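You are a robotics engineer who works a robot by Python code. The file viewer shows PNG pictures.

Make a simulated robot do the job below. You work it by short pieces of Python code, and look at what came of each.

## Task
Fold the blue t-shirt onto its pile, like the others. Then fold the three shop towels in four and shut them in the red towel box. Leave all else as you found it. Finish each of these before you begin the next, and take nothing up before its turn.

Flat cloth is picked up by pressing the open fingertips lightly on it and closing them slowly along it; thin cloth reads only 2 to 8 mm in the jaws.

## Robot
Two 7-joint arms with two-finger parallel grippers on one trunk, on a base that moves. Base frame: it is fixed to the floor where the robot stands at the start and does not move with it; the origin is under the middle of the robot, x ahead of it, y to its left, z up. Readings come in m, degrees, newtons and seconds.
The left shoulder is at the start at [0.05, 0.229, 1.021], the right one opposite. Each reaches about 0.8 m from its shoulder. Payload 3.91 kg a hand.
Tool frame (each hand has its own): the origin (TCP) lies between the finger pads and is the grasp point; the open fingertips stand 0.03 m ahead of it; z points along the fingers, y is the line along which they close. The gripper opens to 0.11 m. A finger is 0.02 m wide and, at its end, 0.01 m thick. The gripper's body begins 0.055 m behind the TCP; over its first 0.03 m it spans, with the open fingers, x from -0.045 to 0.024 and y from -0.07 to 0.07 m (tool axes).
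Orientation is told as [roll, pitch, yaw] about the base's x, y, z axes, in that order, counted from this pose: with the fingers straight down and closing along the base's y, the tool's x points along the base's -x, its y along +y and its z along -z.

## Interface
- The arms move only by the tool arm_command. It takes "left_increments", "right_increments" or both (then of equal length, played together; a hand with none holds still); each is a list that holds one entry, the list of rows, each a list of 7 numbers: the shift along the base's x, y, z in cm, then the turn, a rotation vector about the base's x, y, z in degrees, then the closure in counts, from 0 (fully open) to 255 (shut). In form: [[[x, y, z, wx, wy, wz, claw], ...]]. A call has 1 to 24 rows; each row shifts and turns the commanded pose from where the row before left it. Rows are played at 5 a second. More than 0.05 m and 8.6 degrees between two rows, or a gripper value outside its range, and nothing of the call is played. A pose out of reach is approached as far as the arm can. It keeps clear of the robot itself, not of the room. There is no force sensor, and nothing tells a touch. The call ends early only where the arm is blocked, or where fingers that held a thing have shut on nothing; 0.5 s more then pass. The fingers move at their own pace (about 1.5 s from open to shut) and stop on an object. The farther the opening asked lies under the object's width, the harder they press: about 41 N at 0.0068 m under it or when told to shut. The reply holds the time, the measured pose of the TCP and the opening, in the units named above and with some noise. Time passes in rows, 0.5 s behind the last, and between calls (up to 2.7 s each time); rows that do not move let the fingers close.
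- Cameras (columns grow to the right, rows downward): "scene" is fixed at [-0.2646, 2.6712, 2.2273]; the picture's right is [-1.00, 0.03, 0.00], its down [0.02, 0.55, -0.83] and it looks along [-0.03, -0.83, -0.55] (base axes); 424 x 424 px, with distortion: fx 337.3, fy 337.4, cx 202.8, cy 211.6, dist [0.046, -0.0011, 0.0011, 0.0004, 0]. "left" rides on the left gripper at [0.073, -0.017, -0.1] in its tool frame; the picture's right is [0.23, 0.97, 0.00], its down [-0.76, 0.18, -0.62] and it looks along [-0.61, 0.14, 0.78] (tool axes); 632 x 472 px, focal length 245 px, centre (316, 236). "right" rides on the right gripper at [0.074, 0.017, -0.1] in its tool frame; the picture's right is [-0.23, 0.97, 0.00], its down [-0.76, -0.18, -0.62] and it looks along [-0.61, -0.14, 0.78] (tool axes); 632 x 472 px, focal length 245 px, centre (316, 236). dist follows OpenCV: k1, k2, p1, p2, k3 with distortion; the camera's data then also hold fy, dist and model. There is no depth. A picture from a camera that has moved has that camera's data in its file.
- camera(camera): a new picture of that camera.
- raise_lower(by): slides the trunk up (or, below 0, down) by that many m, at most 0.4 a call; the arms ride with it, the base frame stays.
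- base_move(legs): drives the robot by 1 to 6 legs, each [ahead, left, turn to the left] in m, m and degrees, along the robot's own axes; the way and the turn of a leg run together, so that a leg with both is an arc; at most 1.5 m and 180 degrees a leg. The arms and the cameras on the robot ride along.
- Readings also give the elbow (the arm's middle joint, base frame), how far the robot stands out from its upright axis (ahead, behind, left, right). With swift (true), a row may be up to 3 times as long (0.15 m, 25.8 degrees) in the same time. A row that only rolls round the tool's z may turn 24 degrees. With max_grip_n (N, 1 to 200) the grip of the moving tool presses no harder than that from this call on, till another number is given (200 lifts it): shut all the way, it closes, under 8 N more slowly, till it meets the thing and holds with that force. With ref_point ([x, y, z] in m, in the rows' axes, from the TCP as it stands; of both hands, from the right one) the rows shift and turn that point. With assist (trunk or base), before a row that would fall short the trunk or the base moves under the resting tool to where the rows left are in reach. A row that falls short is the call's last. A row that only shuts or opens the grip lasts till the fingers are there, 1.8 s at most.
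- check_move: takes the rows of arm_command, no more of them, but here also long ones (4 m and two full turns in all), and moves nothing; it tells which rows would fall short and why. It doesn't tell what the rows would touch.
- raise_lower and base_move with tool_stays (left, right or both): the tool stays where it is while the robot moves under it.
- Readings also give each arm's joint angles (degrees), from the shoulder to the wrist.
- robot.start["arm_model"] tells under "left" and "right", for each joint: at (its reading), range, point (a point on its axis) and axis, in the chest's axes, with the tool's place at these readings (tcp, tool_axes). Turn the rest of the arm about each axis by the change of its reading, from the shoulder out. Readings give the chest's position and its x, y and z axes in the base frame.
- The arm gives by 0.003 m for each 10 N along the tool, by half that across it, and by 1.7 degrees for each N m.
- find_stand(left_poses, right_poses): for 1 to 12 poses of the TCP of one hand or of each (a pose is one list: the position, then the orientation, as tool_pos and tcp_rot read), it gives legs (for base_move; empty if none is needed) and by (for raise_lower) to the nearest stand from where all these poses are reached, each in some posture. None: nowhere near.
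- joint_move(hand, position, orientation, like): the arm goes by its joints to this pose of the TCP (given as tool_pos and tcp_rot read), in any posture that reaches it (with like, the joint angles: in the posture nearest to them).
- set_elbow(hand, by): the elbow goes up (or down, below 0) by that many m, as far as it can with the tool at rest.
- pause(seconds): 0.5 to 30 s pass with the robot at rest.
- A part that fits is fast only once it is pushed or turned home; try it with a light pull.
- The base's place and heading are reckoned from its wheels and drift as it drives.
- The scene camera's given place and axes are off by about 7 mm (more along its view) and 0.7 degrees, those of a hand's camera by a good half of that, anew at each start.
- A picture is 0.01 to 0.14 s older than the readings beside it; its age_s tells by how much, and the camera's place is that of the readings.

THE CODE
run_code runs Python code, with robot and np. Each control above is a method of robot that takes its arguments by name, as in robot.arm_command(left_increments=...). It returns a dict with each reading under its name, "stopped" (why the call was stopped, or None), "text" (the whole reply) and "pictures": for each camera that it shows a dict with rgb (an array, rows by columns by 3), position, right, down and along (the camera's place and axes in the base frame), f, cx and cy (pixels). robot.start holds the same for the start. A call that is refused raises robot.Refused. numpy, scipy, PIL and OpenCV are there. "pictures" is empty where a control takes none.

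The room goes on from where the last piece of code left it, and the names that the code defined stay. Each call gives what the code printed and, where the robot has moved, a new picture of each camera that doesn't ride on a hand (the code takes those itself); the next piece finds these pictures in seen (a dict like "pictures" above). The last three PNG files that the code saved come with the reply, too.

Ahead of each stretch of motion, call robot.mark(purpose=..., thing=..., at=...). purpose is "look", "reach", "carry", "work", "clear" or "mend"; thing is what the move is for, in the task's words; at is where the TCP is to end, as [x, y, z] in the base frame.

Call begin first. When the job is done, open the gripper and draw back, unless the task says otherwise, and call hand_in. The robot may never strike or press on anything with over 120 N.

Request:
begin()

```text
The code runs in /workdir/runs/start0.
t: 0.0
left_tool_pos: [0.4958, 0.3236, 0.9849]
left_tcp_rot: [-0.5, -0.2, 0.2]
left_finger_gap: 0.1102
left_joint angles: [123.3, 50.9, -111.5, 83.8, 110.0, -97.0, 30.4]
left_elbow: [0.2291, 0.458, 1.13]
right_tool_pos: [0.4891, -0.1937, 0.9866]
right_tcp_rot: [0.1, 0.1, 0.6]
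right_finger_gap: 0.1102
right_joint angles: [116.5, 38.3, -100.2, 87.8, -69.5, 97.3, -131.6]
right_elbow: [0.28, -0.4052, 1.1309]
trunk travel left (down, up): [-0.241, 0.262]
robot x, y, heading: [-0.0026, 0.0013, -0.5]
stands out: [0.54, 0.3, 0.53, 0.47]
chest position: [-0.0, -0.0001, 1.0204]
chest axes: [[1.0, 0.0, 0.0], [0.0, 1.0, 0.0], [0.0, 0.0, 1.0]]
at 0 s; pictures: scene
```

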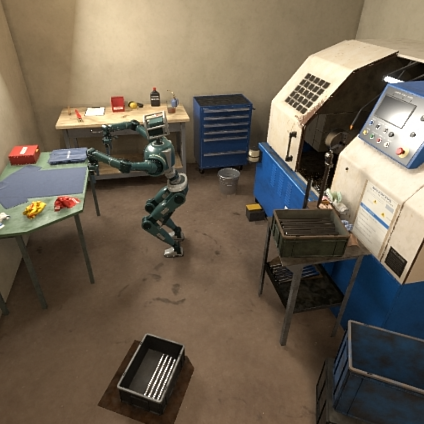

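```python
from PIL import Image
import cv2, json
print(robot.start.keys())
for k,v in robot.start.items():
    if k not in('pictures','text'): print(k, v)
p=robot.start['pictures']['scene']
print({k:v for k,v in p.items() if k!='rgb'})
im=Image.fromarray(p['rgb']).crop((0,110,130,260)).resize((1040,1200),Image.BICUBIC); im.save('s.png')
L=robot.camera(camera='left'); R=robot.camera(camera='right')
print(L['text'])
Image.fromarray(L['pictures']['left']['rgb']).resize((1264,944),Image.BICUBIC).save('l.png')
Image.fromarray(R['pictures']['right']['rgb']).resize((1264,944),Image.BICUBIC).save('r.png')
print({k:v for k,v in L['pictures']['left'].items() if k!='rgb'})
```

```text
dict_keys(['stopped', 'text', 't', 'left_tool_pos', 'left_tcp_rot', 'left_finger_gap', 'left_joint angles', 'left_elbow', 'right_tool_pos', 'right_tcp_rot', 'right_finger_gap', 'right_joint angles', 'right_elbow', 'trunk travel left (down, up)', 'robot x, y, heading', 'stands out', 'chest position', 'chest axes', 'pictures', 'arm_model'])
stopped None
t 0.0
left_tool_pos [0.4958, 0.3236, 0.9849]
left_tcp_rot [-0.5, -0.2, 0.2]
left_finger_gap 0.1102
left_joint angles [123.3, 50.9, -111.5, 83.8, 110.0, -97.0, 30.4]
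left_elbow [0.2291, 0.458, 1.13]
right_tool_pos [0.4891, -0.1937, 0.9866]
right_tcp_rot [0.1, 0.1, 0.6]
right_finger_gap 0.1102
right_joint angles [116.5, 38.3, -100.2, 87.8, -69.5, 97.3, -131.6]
right_elbow [0.28, -0.4052, 1.1309]
trunk travel left (down, up) [-0.241, 0.262]
robot x, y, heading [-0.0026, 0.0013, -0.5]
stands out [0.54, 0.3, 0.53, 0.47]
chest position [-0.0, -0.0001, 1.0204]
chest axes [[1.0, 0.0, 0.0], [0.0, 1.0, 0.0], [0.0, 0.0, 1.0]]
arm_model {'left': {'at': [123.33, 50.92, -111.49, 83.76, 110.05, -96.98, 30.44], 'range': [[-66.0, 170.0], [-23.0, 147.0], [-147.0, 147.0], [2.0, 144.0], [-164.0, 164.0], [-115.0, 115.0], [-172.0, 172.0]], 'point': [[0.05, 0.1646, 0.0], [0.05, 0.229, 0.0], [0.099, 0.3012, 0.0322], [0.2294, 0.4579, 0.1092], [0.3204, 0.4267, 0.1282], [0.4953, 0.325, 0.1543], [0.4954, 0.3245, 0.0993]], 'axis': [[0.0, -1.0, 0.0], [-0.5494, 0.0, 0.8355], [-0.5268, -0.7762, -0.3464], [0.2737, 0.2309, -0.9337], [-0.8573, 0.4987, -0.1279], [-0.5035, -0.864, 0.0059], [-0.0027, 0.0084, 1.0]], 'slides': [False, False, False, False, False, False, False], 'tcp': [0.4958, 0.3234, -0.0357], 'tool_axes': [[-1.0, -0.0037, -0.0026], [-0.0037, 1.0, -0.0084], [0.0027, -0.0084, -1.0]]}, 'right': {'at': [116.51, 38.26, -100.19, 87.77, -69.47, 97.32, -131.58], 'range': [[-66.0, 170.0], [-23.0, 147.0], [-147.0, 147.0], [2.0, 144.0], [-164.0, 164.0], [-115.0, 115.0], [-172.0, 172.0]], 'point': [[0.05, -0.1646, 0.0], [0.05, -0.229, 0.0], [0.1153, -0.2866, 0.0326], [0.2803, -0.4055, 0.1109], [0.3564, -0.3466, 0.1301], [0.4892, -0.194, 0.156], [0.4891, -0.1939, 0.101]], 'axis': [[0.0, -1.0, 0.0], [0.4464, 0.0, -0.8948], [0.7026, -0.6192, 0.3505], [-0.3414, 0.1389, 0.9296], [0.6512, 0.7482, 0.1273], [-0.7545, 0.6563, 0.0021], [-0.0017, 0.0013, -1.0]], 'slides': [False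, False, False, False, False, False, False], 'tcp': [0.4889, -0.1938, -0.034], 'tool_axes': [[-1.0, -0.0099, 0.0017], [-0.0099, 1.0, 0.0013], [-0.0017, 0.0013, -1.0]]}}
{'position': array([-0.2646,  2.6712,  2.2273]), 'right': array([-0.9994,  0.0347,  0.    ]), 'down': array([ 0.0192,  0.5527, -0.8332]), 'along': array([-0.0289, -0.8327, -0.553 ]), 'f': 337.3, 'cx': 202.8, 'cy': 211.6, 'fy': 337.4, 'dist': array([ 0.046 , -0.0011,  0.0011,  0.0004,  0.    ]), 'model': 'radial', 'age_s': 0.028}
taken
{'position': array([0.4225, 0.3069, 1.085 ]), 'right': array([-0.2291,  0.9734, -0.0098]), 'down': array([0.7609, 0.1854, 0.6218]), 'along': array([ 0.6071,  0.135 , -0.7831]), 'f': 245.1, 'cx': 316.0, 'cy': 236.0, 'age_s': 0.039}
at 0 s; pictures: s.png, l.png, r.png
```

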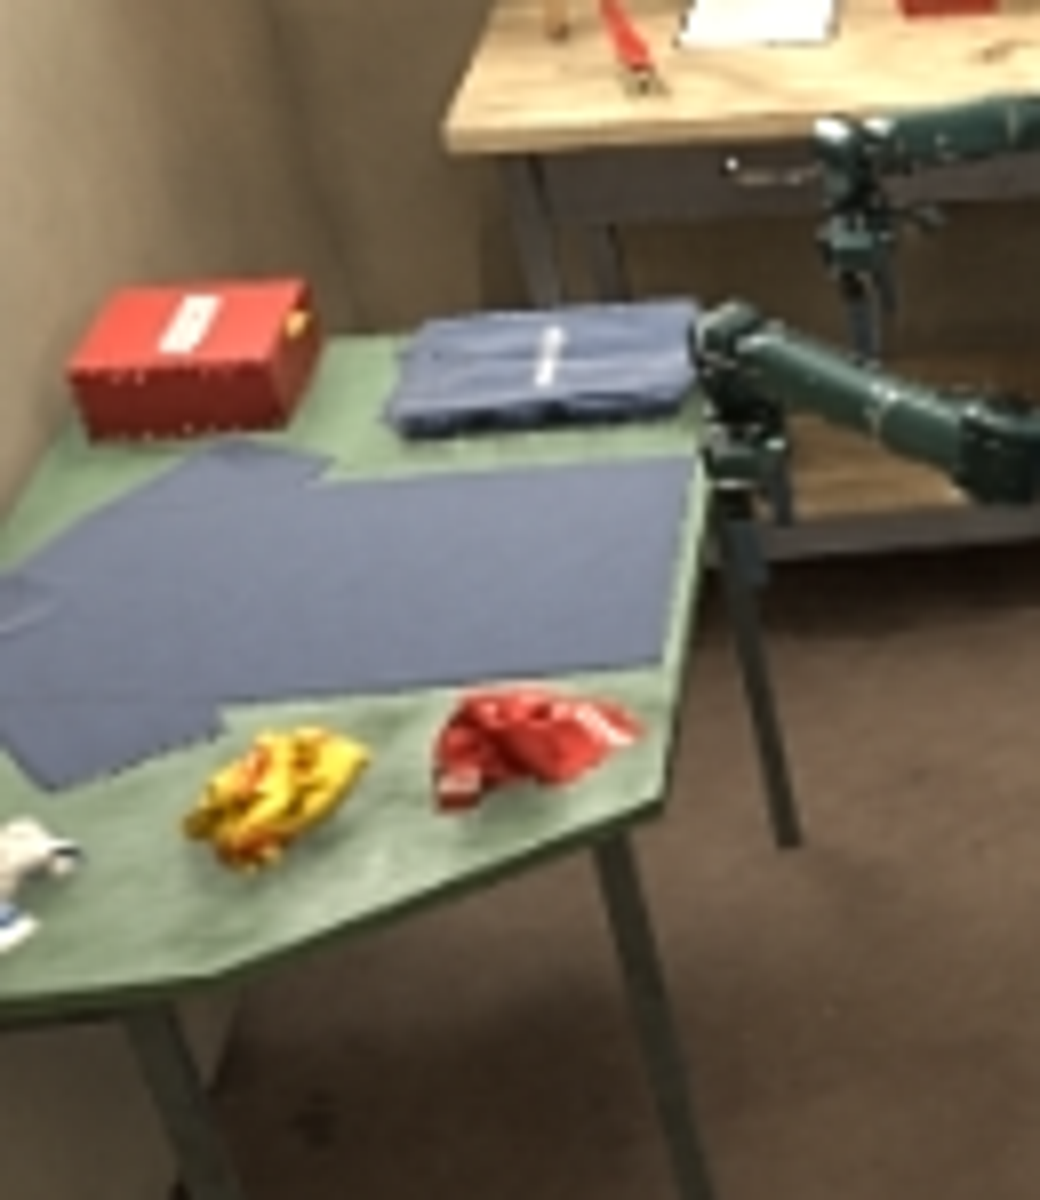

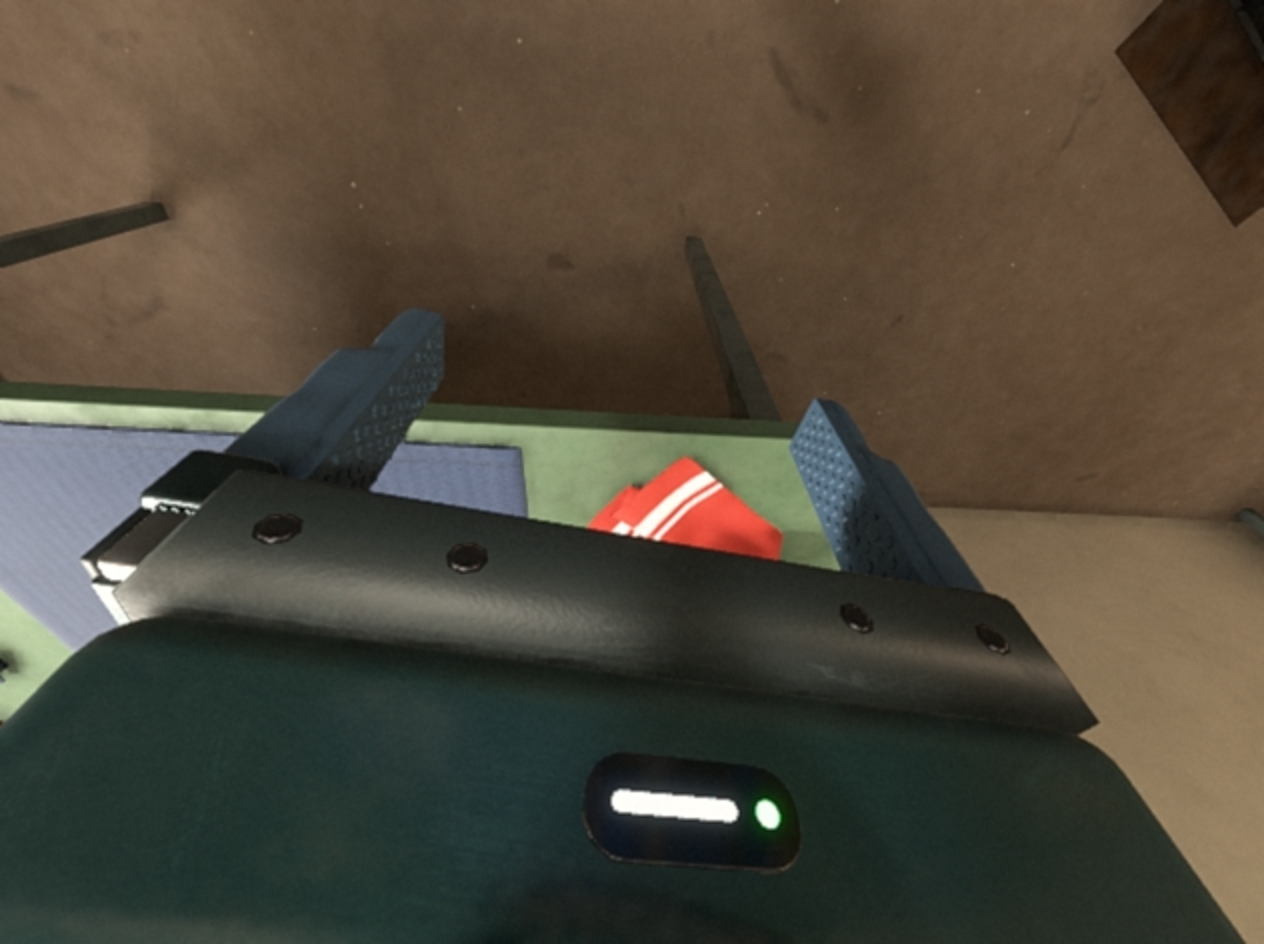

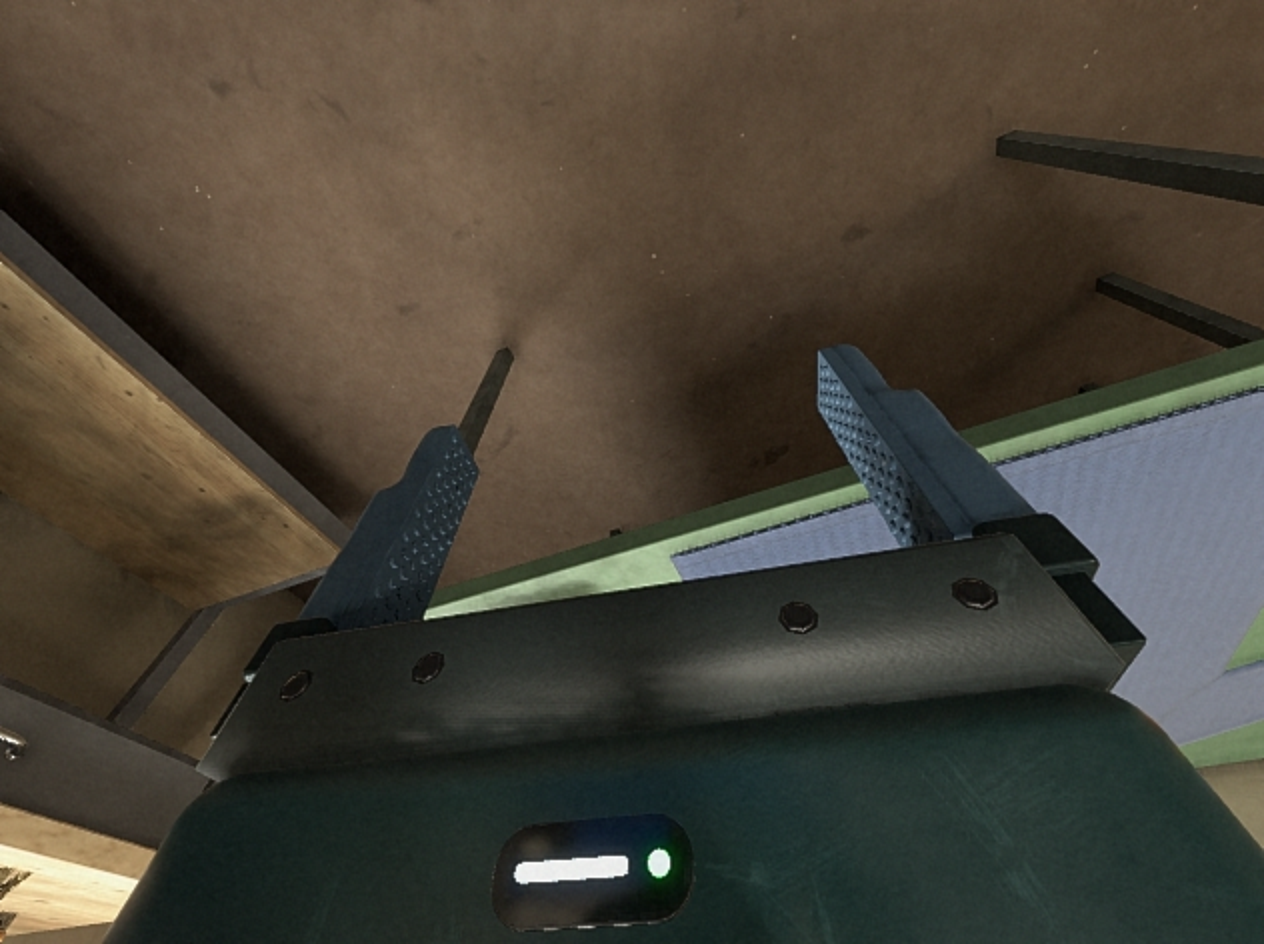

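```python
from scipy.spatial.transform import Rotation as Rot
def ray(p,u,v):
    if 'dist' in p:
        K=np.array([[p['f'],0,p['cx']],[0,p.get('fy',p['f']),p['cy']],[0,0,1]])
        x,y=cv2.undistortPoints(np.array([[[u,v]]],float),K,np.array(p['dist']))[0,0]
    else:
        x=(u-p['cx'])/p['f']; y=(v-p['cy'])/p['f']
    d=np.array(p['along'])+x*np.array(p['right'])+y*np.array(p['down'])
    return np.array(p['position']), d/np.linalg.norm(d)
def onz(p,u,v,z):
    o,d=ray(p,u,v); return o+d*(z-o[2])/d[2]
def tri(*obs):
    A=np.zeros((3,3));b=np.zeros(3);rs=[]
    for p,u,v in obs:
        o,d=ray(p,u,v);M=np.eye(3)-np.outer(d,d);A+=M;b+=M@o;rs.append((o,M))
    X=np.linalg.solve(A,b)
    return X,[round(float(np.linalg.norm(M@(X-o))),4) for o,M in rs]
def proj(p,X):
    X=np.asarray(X,float); d=X-np.array(p['position'])
    x=d@np.array(p['right']);y=d@np.array(p['down']);z=d@np.array(p['along'])
    x=x/z;y=y/z
    if 'dist' in p:
        k1,k2,p1,p2,k3=p['dist'];r2=x*x+y*y;s=1+k1*r2+k2*r2*r2+k3*r2**3
        x,y=x*s+2*p1*x*y+p2*(r2+2*x*x),y*s+p1*(r2+2*y*y)+2*p2*x*y
    return np.stack([p['cx']+p['f']*x,p['cy']+p.get('fy',p['f'])*y],-1),z
S0=robot.start['pictures']['scene'];L0=L['pictures']['left'];R0=R['pictures']['right']
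sc=lambda a,b:(a/8-.5,110+b/8-.5)
print(tri((S0,*sc(660,662)),(L0,520/2-.5,447/2-.5)))
print(tri((S0,*sc(697,457)),(R0,672/2-.5,555/2-.5)))
print('leg', onz(L0,695/2,240/2,0), onz(R0,1005/2,143/2,0))
print('leg', onz(L0,160/2,210/2,0), onz(R0,507/2,352/2,0), onz(S0,*sc(790,845),0))
```

```text
(array([0.61933399, 0.27598937, 0.8409178 ]), [0.0088, 0.0088])
(array([ 0.70763604, -0.21238644,  0.83159208]), [0.0072, 0.0072])
leg [0.64132258 0.48027079 0.        ] [0.649155   0.47380415 0.        ]
leg [ 0.83551726 -0.57733674  0.        ] [ 0.83566804 -0.57697443  0.        ] [ 0.84523716 -0.65129605  0.        ]
at 0 s; pictures: none, as the robot has not moved
```

```python
from PIL import ImageDraw
def top(p,z,x0,x1,y0,y1,s=800,grid=0.1,fn=None,T=None):
    # image: up = +x, left = +y
    xs=np.arange(x1,x0,-1/s);ys=np.arange(y1,y0,-1/s)
    X,Y=np.meshgrid(xs,ys,indexing='ij')
    P=np.stack([X,Y,np.full_like(X,z)],-1)
    if T is not None: P=T(P)
    uv,d=proj(p,P)
    uv[d<0.01]=-10
    im=cv2.remap(p['rgb'],uv[...,0].astype('f4'),uv[...,1].astype('f4'),cv2.INTER_CUBIC)
    im=Image.fromarray(im);dr=ImageDraw.Draw(im,'RGBA')
    if grid:
        for x in np.arange(np.ceil(x0/grid)*grid,x1,grid):
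            dr.line([(0,(x1-x)*s),(im.size[0],(x1-x)*s)],fill=(255,255,255,70));dr.text((2,(x1-x)*s),'%.2f'%x,fill=(255,255,0,255))
        for y in np.arange(np.ceil(y0/grid)*grid,y1,grid):
            dr.line([((y1-y)*s,0),((y1-y)*s,im.size[1])],fill=(255,255,255,70));dr.text(((y1-y)*s+2,2),'%.2f'%y,fill=(255,255,0,255))
    if fn: im.save(fn)
    return im
frames=[robot.camera(camera='scene')['pictures']['scene'] for i in range(8)]
Sm=dict(frames[0]);Sm['rgb']=np.mean([f['rgb'].astype(float) for f in frames],0).astype('u1')
top(Sm,0.83,0.4,1.7,-0.9,1.0,s=700,fn='t.png')
Image.fromarray(Sm['rgb']).resize((1272,1272),Image.BICUBIC).save('s.png')
```

```text
at 0 s; pictures: t.png, s.png
```

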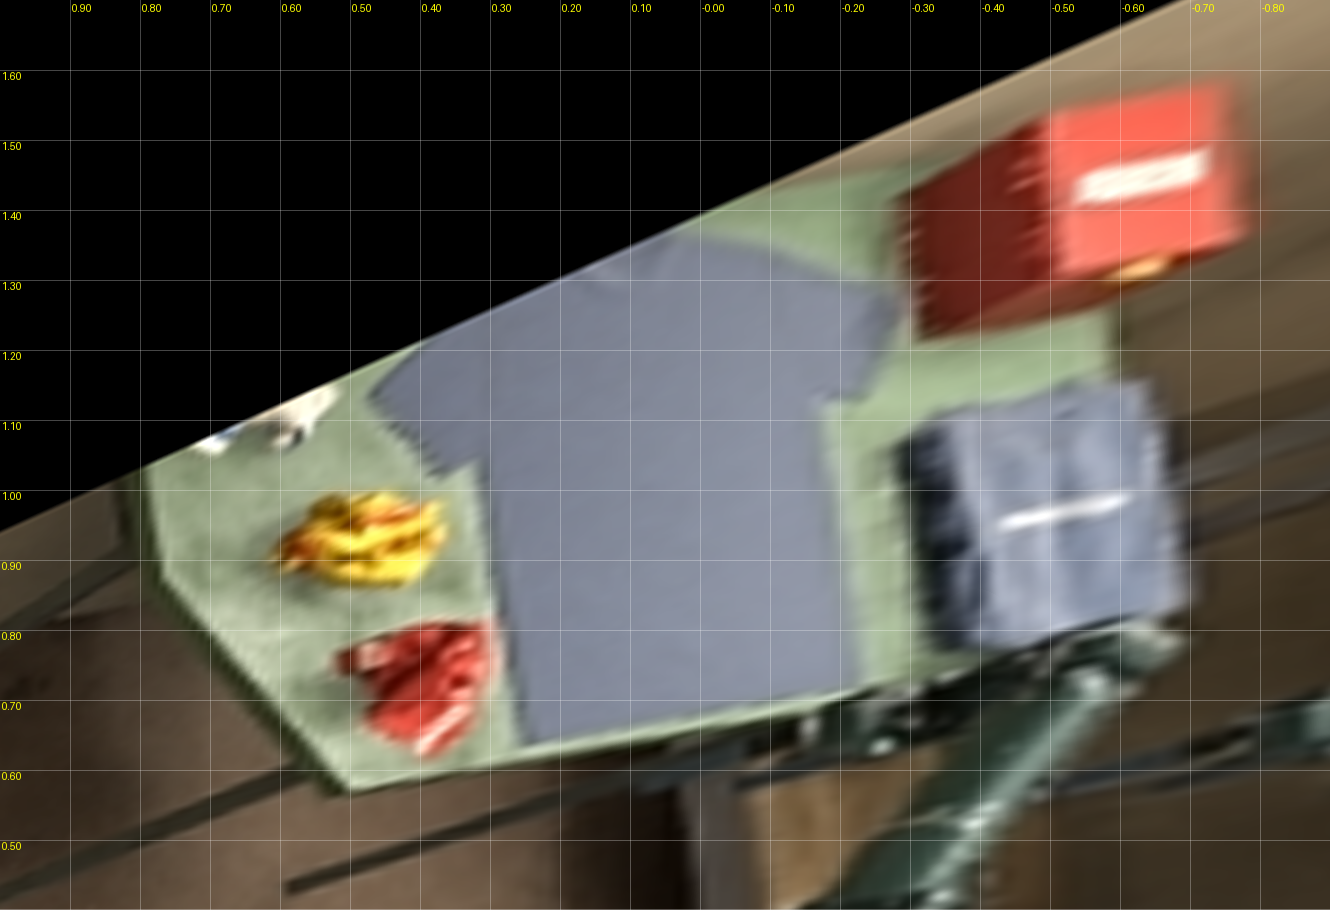

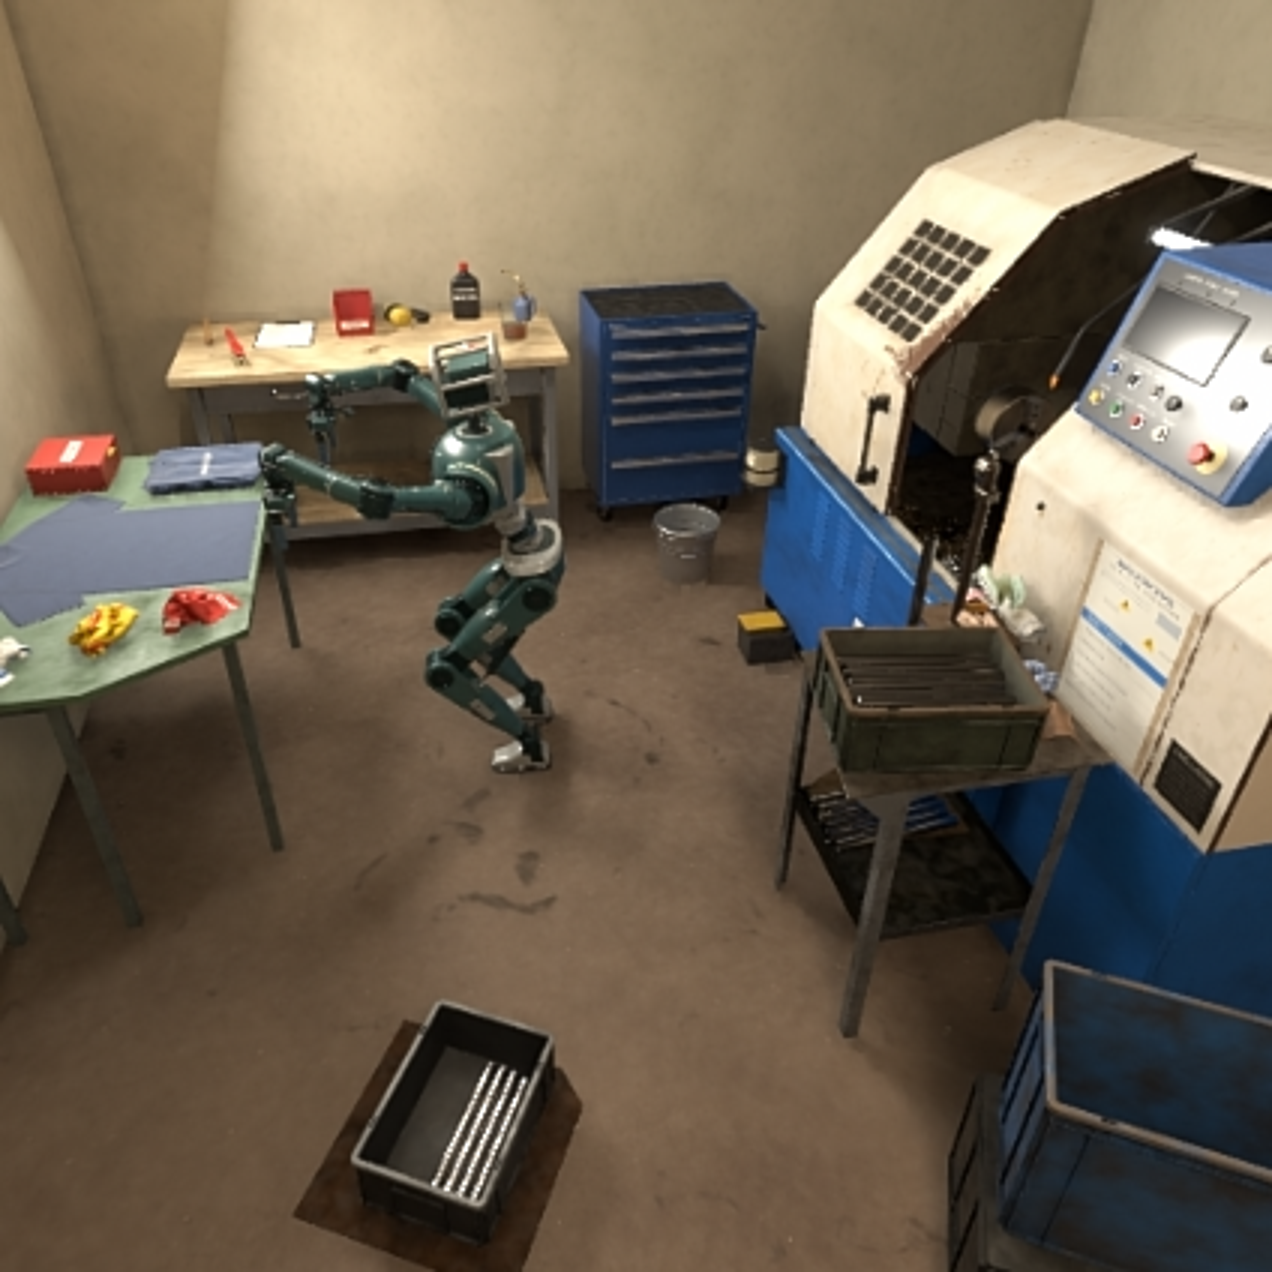

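```python
def ony(p,u,v,y):
    o,d=ray(p,u,v); return o+d*(y-o[1])/d[1]
Image.fromarray(Sm['rgb']).crop((80,100,200,270)).resize((960,1360),Image.BICUBIC).save('s.png')
for n,(a,b,y) in dict(kneeL=(425,665,.12),kneeR=(435,610,-.1),chest=(432,470,0),waist=(497,528,0),pelvis=(500,560,0),hipL=(540,597,.15),foot=(490,765,.12),head=(428,360,0),shoulder=(460,503,.26)).items():
    print(n,ony(Sm,a/3-.5,b/3-.5,y).round(3))
print(onz(Sm,*sc(790,845),0), onz(Sm,277/3-.5,848/3-.5,0))
```

```text
kneeL [0.213 0.12  0.441]
kneeR [ 0.2   -0.1    0.501]
chest [0.147 0.    1.031]
waist [-0.025  0.     0.844]
pelvis [-0.027  0.     0.736]
hipL [-0.149  0.15   0.695]
foot [0.041 0.12  0.035]
head [0.126 0.    1.346]
shoulder [0.044 0.26  1.053]
[ 0.84523716 -0.65129605  0.        ] [0.66088208 0.43334951 0.        ]
at 0 s; pictures: s.png
```

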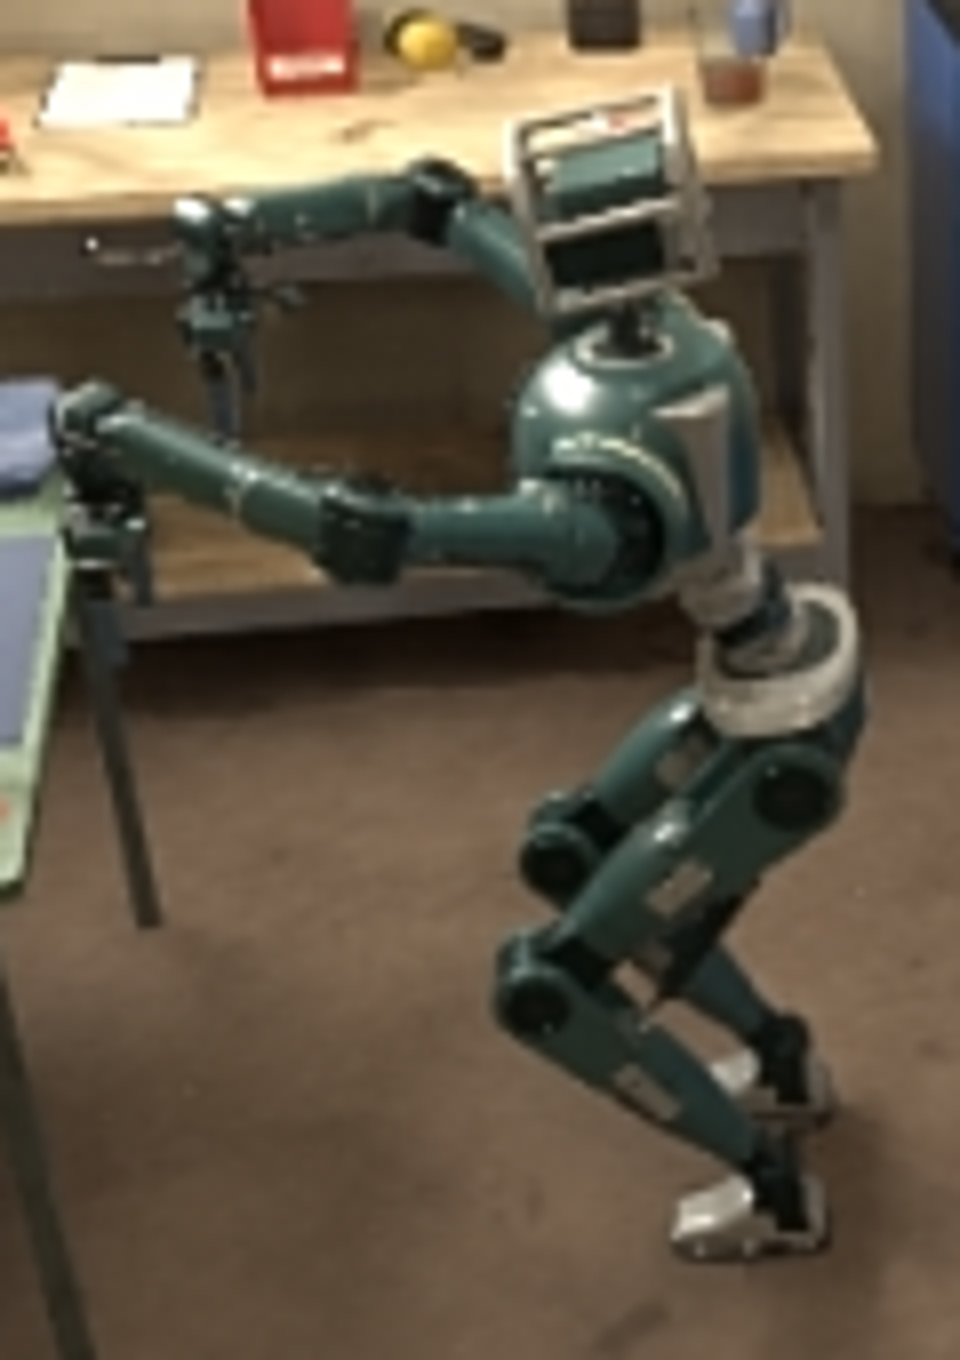

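```python
a=onz(L0,520/2-.5,447/2-.5,.835);b=onz(R0,672/2-.5,555/2-.5,.835);print(a,b,np.linalg.norm(a-b))
e1=onz(L0,790/2,437/2,.835);e2=onz(R0,430/2,615/2,.835);e3=onz(L0,0,398/2,.835);e4=onz(R0,1260/2,363/2,.835);print(e1,e2,e3,e4)
th=np.degrees(np.arctan2(e2[0]-e1[0],e1[1]-e2[1]));print(th)
mid=(a+b)/2
U=np.array([np.cos(np.radians(th)),np.sin(np.radians(th)),0])
goal=mid-0.40*U;print(goal)
ST={}
def upd(r):
    for k,v in r.items():
        if k not in('pictures',): ST[k]=v
    return r
def short(r):
    print({k:r[k] for k in ('t','stopped','left_tool_pos','left_tcp_rot','left_finger_gap','right_tool_pos','right_tcp_rot','right_finger_gap','robot x, y, heading','chest position') if k in r})
def shot(h,fn=None,k=2):
    p=robot.camera(camera=h)['pictures'][h]
    if fn:
        im=Image.fromarray(p['rgb']); im.resize((im.size[0]*k,im.size[1]*k),Image.BICUBIC).save(fn)
    return p
robot.mark(purpose='reach',thing='blue t-shirt',at=[float(goal[0]+.43),float(goal[1]+.4),1.235])
r=upd(robot.raise_lower(by=0.24));short(r)
r=upd(robot.base_move(legs=[[float(goal[0]),float(goal[1]),float(th)]]));short(r);print(r['text'])
L1=shot('left','l.png');R1=shot('right','r.png')
```

```text
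[0.61282255 0.27642035 0.835     ] [ 0.69318869 -0.21027117  0.835     ] 0.49328221889489476
[0.56664207 0.43797319 0.835     ] [ 0.72374997 -0.42371804  0.835     ] [ 0.65030822 -0.02513785  0.835     ] [0.61065118 0.13605159 0.835     ]
10.332956091781133
[ 0.25949281 -0.03867265  0.835     ]
{'t': 3.6, 'stopped': None, 'left_tool_pos': [0.4958, 0.3233, 1.224], 'left_tcp_rot': [-0.5, -0.1, 0.2], 'left_finger_gap': 0.1102, 'right_tool_pos': [0.4892, -0.194, 1.2257], 'right_tcp_rot': [0.1, 0.1, 0.5], 'right_finger_gap': 0.1102, 'robot x, y, heading': [-0.0026, 0.0013, -0.5], 'chest position': [0.0002, -0.0001, 1.2596]}
{'t': 5.9, 'stopped': None, 'left_tool_pos': [0.6808, 0.401, 1.2243], 'left_tcp_rot': [-0.5, -0.1, 11.3], 'left_finger_gap': 0.1102, 'right_tool_pos': [0.7738, -0.108, 1.226], 'right_tcp_rot': [0.1, 0.1, 11.7], 'right_finger_gap': 0.1102, 'robot x, y, heading': [0.2561, -0.0145, 11.4], 'chest position': [0.2568, -0.0121, 1.2598]}
t: 5.9
left_tool_pos: [0.6808, 0.401, 1.2243]
left_tcp_rot: [-0.5, -0.1, 11.3]
left_finger_gap: 0.1102
left_joint angles: [123.6, 50.8, -111.7, 83.7, 110.2, -97.0, 30.4]
left_elbow: [0.3929, 0.4809, 1.3701]
right_tool_pos: [0.7738, -0.108, 1.226]
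right_tcp_rot: [0.1, 0.1, 11.7]
right_finger_gap: 0.1102
right_joint angles: [116.6, 38.2, -100.3, 87.7, -69.4, 97.3, -131.6]
right_elbow: [0.609, -0.356, 1.3709]
trunk travel left (down, up): [-0.48, 0.023]
robot x, y, heading: [0.2561, -0.0145, 11.4]
stands out: [0.54, 0.3, 0.53, 0.47]
chest position: [0.2568, -0.0121, 1.2598]
chest axes: [[0.9812, 0.1932, -0.0005], [-0.1932, 0.9812, -0.0001], [0.0005, 0.0002, 1.0]]
at 6 s; pictures: scene, l.png, r.png
```

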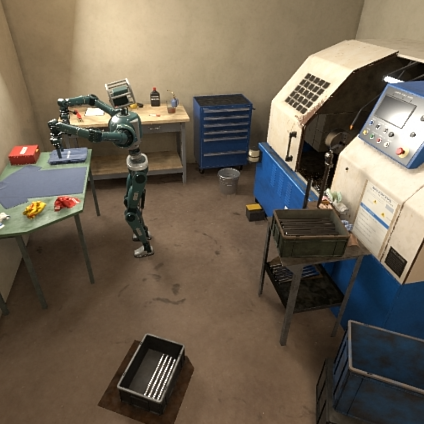

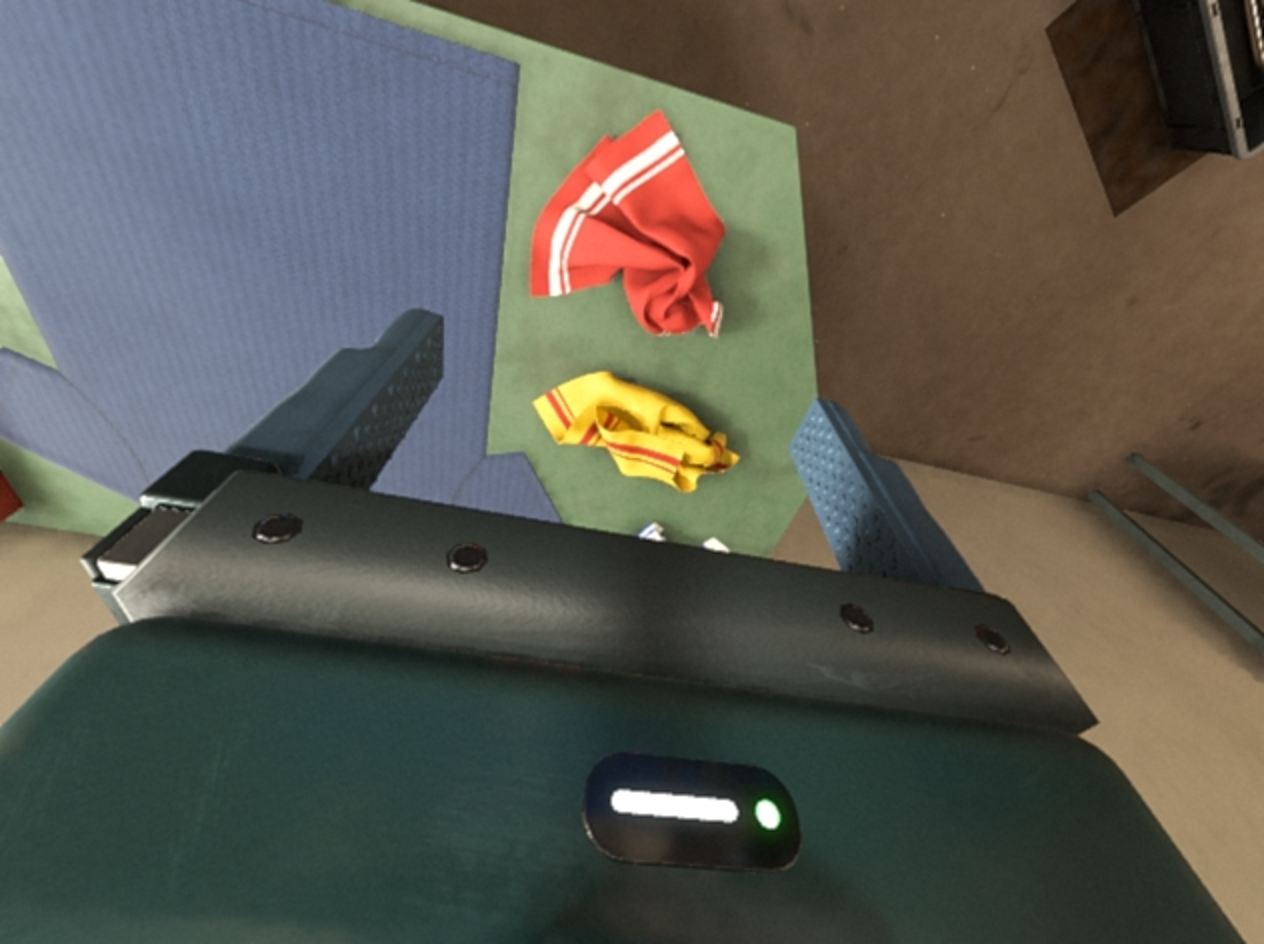

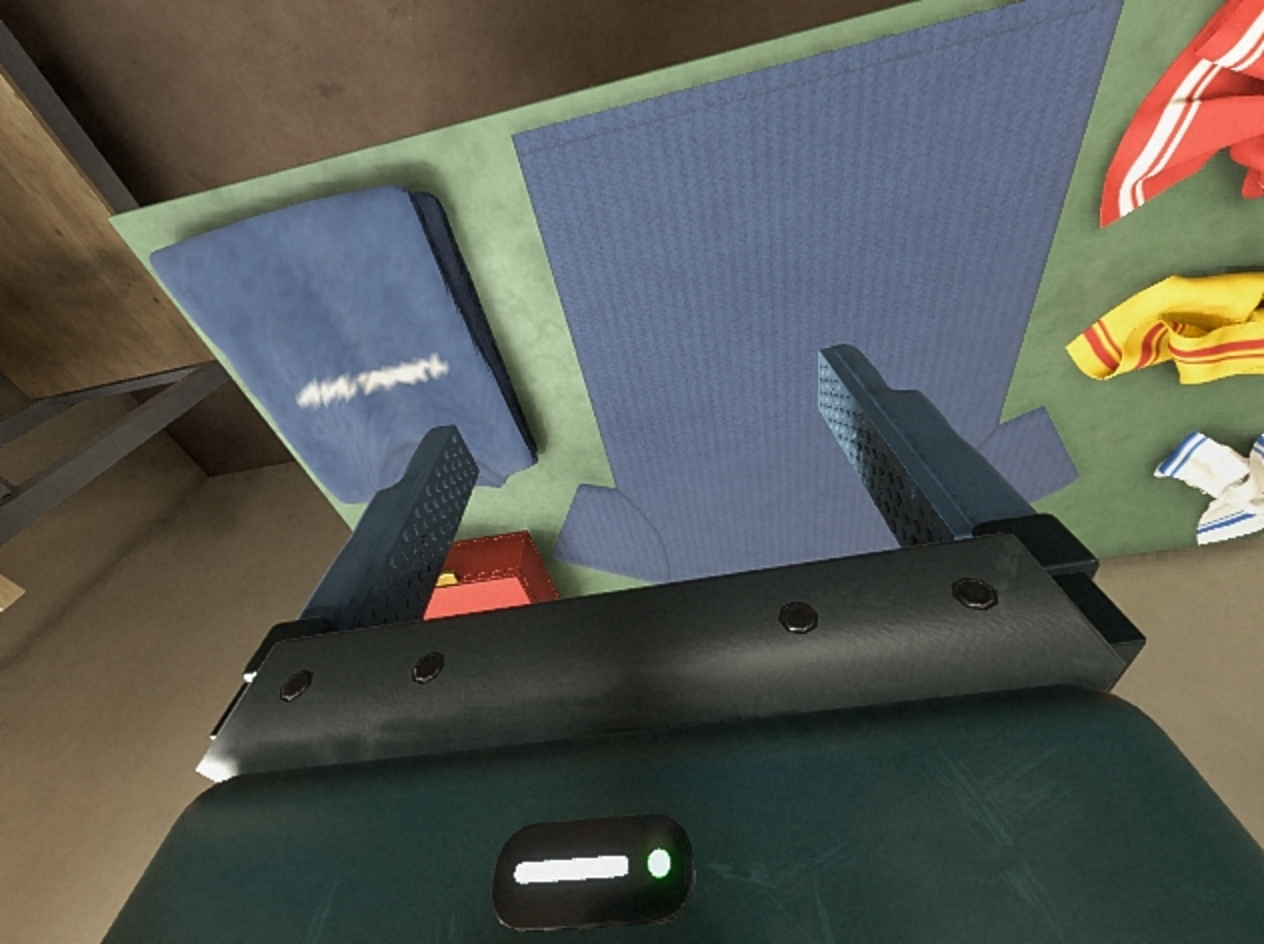

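```python
h2=lambda a,b:(a/2-.25,b/2-.25)
print('armpit L',tri((L1,*h2(487,455)),(R1,*h2(1000,425))))
print('sleeve L corner',tri((L1,*h2(525,453)),(R1,*h2(1044,405))))
print('armpit R',tri((L1,*h2(57,370)),(R1,*h2(613,487))))
print('sleeve R corner',tri((L1,*h2(2,347)),(R1,*h2(579,484))))
print('red corner',tri((L1,*h2(532,295)),(R1,*h2(1101,227))))
print('yellow corner',tri((L1,*h2(533,402)),(R1,*h2(1066,347))))
print('hemL',tri((L1,*h2(520,65)),(L0,*h2(520,447))))
print('hemR',tri((R1,*h2(512,135)),(R0,*h2(672,555))))
top(R1,0.835,0.5,1.55,-0.7,0.8,s=850,fn='r.png');top(L1,0.835,0.5,1.55,-0.5,1.0,s=850,fn='l.png')
```

```text
armpit L (array([1.0480948 , 0.34953546, 0.8000635 ]), [0.0009, 0.0009])
sleeve L corner (array([1.02356576, 0.39457144, 0.79743494]), [0.0008, 0.0008])
armpit R (array([ 1.13850884, -0.14604567,  0.7999054 ]), [0.0007, 0.0007])
sleeve R corner (array([ 1.12680994, -0.1923923 ,  0.80445049]), [0.0017, 0.0017])
red corner (array([0.81681553, 0.34193945, 0.80694663]), [0.0013, 0.0013])
yellow corner (array([0.94567702, 0.38130233, 0.79733132]), [0.0006, 0.0006])
hemL (array([0.6413707 , 0.27416237, 0.79742088]), [0.0019, 0.0019])
hemR (array([ 0.7303813 , -0.21425235,  0.80192435]), [0.0, 0.0])
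at 6 s; pictures: r.png, l.png
```

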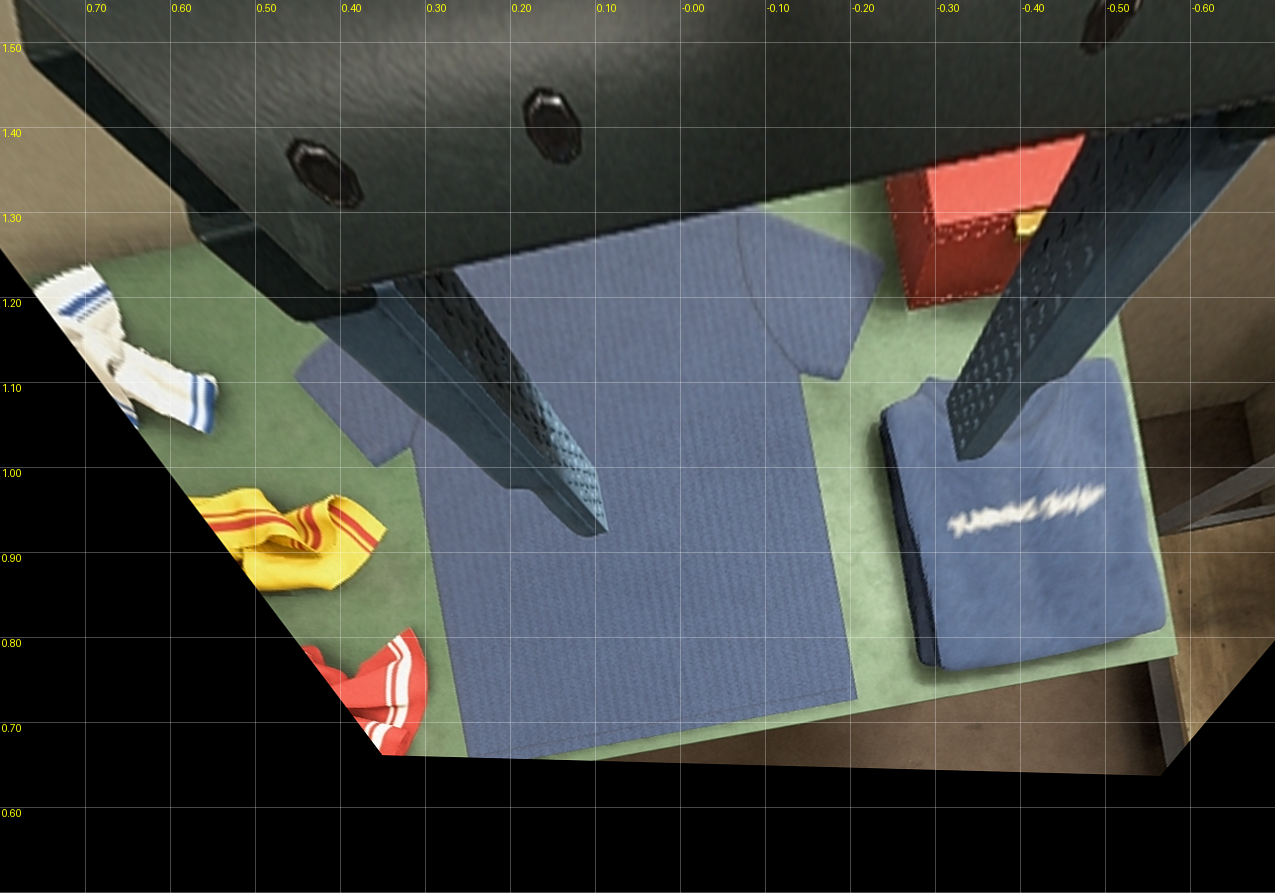

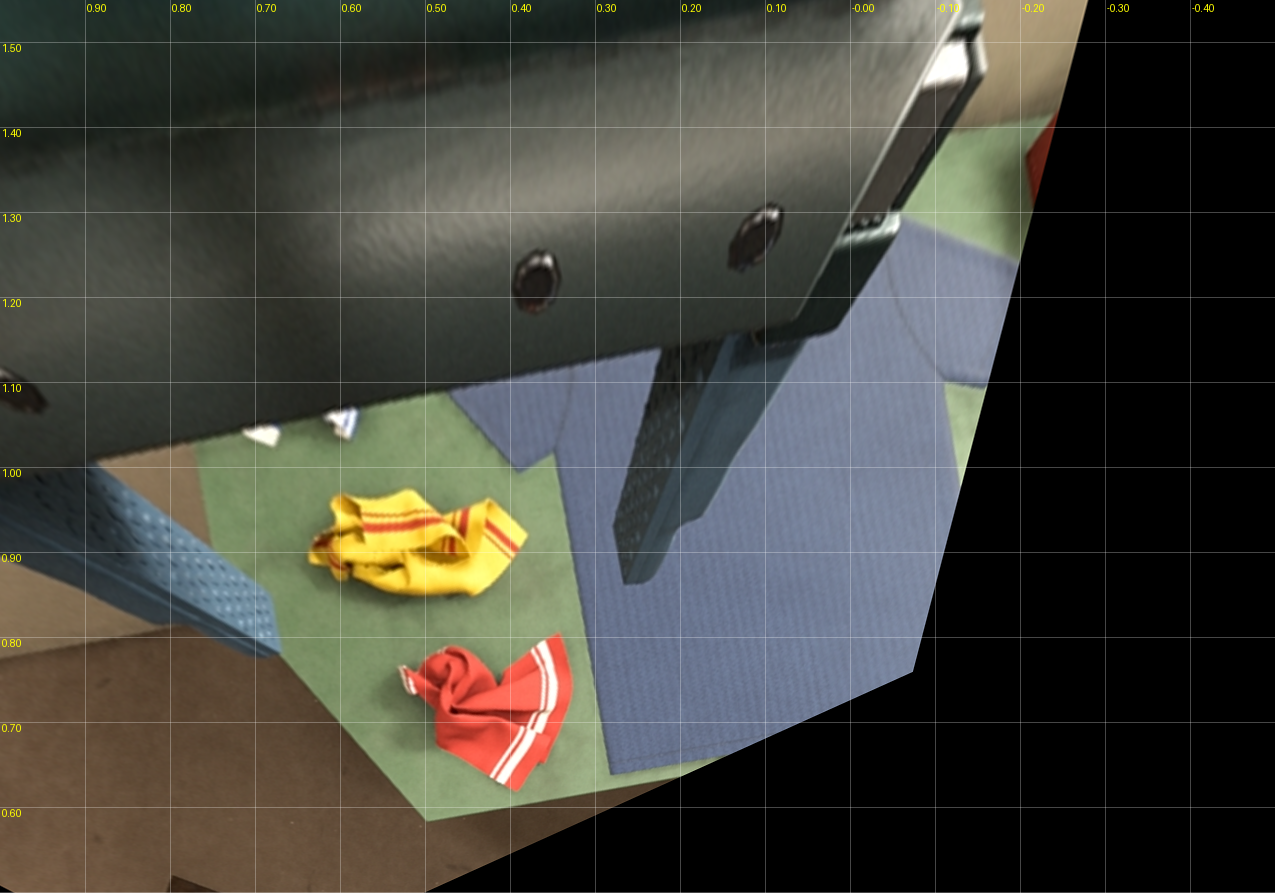

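```python
ZT=0.798
e1=onz(L1,*h2(795,127),ZT);e2=onz(R1,*h2(109,217),ZT);e3=onz(L1,*h2(410,0),ZT);e4=onz(R1,*h2(915,0),ZT)
print(e1,e2,e3,e4)
th=np.degrees(np.arctan2(e2[0]-e1[0],e1[1]-e2[1]));print(th)
hl=onz(L1,*h2(520,65),ZT+.002);hr=onz(R1,*h2(512,135),ZT+.002)
def setframe(O_,th_):
    global O,TH,RT
    O=np.array([O_[0],O_[1],0.]);TH=th_;RT=Rot.from_euler('z',TH,degrees=True).as_matrix()
U=np.array([np.cos(np.radians(th)),np.sin(np.radians(th)),0])
mid=(hl+hr)/2;O_=mid-U*((mid-e1)@U);setframe(O_,th);print(O,TH)
def W(P): return np.asarray(P,float)@RT.T+O   # table->base (z absolute)
def Tb(P): return (np.asarray(P,float)-O)@RT
def ttop(p,z,u0,u1,v0,v1,s=850,fn=None,grid=.1): return top(p,z,u0,u1,v0,v1,s=s,fn=fn,grid=grid,T=W)
print(Tb(hl),Tb(hr))
ttop(R1,ZT+.002,-.05,.85,-.7,.8,fn='r.png');ttop(R1,ZT+.045,-.05,.5,-.7,-.25,s=2000,fn='r2.png',grid=.05);ttop(Sm,ZT+.045,-.05,.9,-.9,.0,s=1000,fn='s.png')
```

```text
[0.58207248 0.50821464 0.798     ] [ 0.78589402 -0.61913872  0.798     ] [0.63878561 0.1869709  0.798     ] [0.6524613  0.11433643 0.798     ]
10.248171394691093
[0.66891013 0.02790864 0.        ] 10.248171394691093
[0.01682753 0.24965686 0.8       ] [ 0.01744957 -0.24965686  0.8       ]
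at 6 s; pictures: r.png, r2.png, s.png
```

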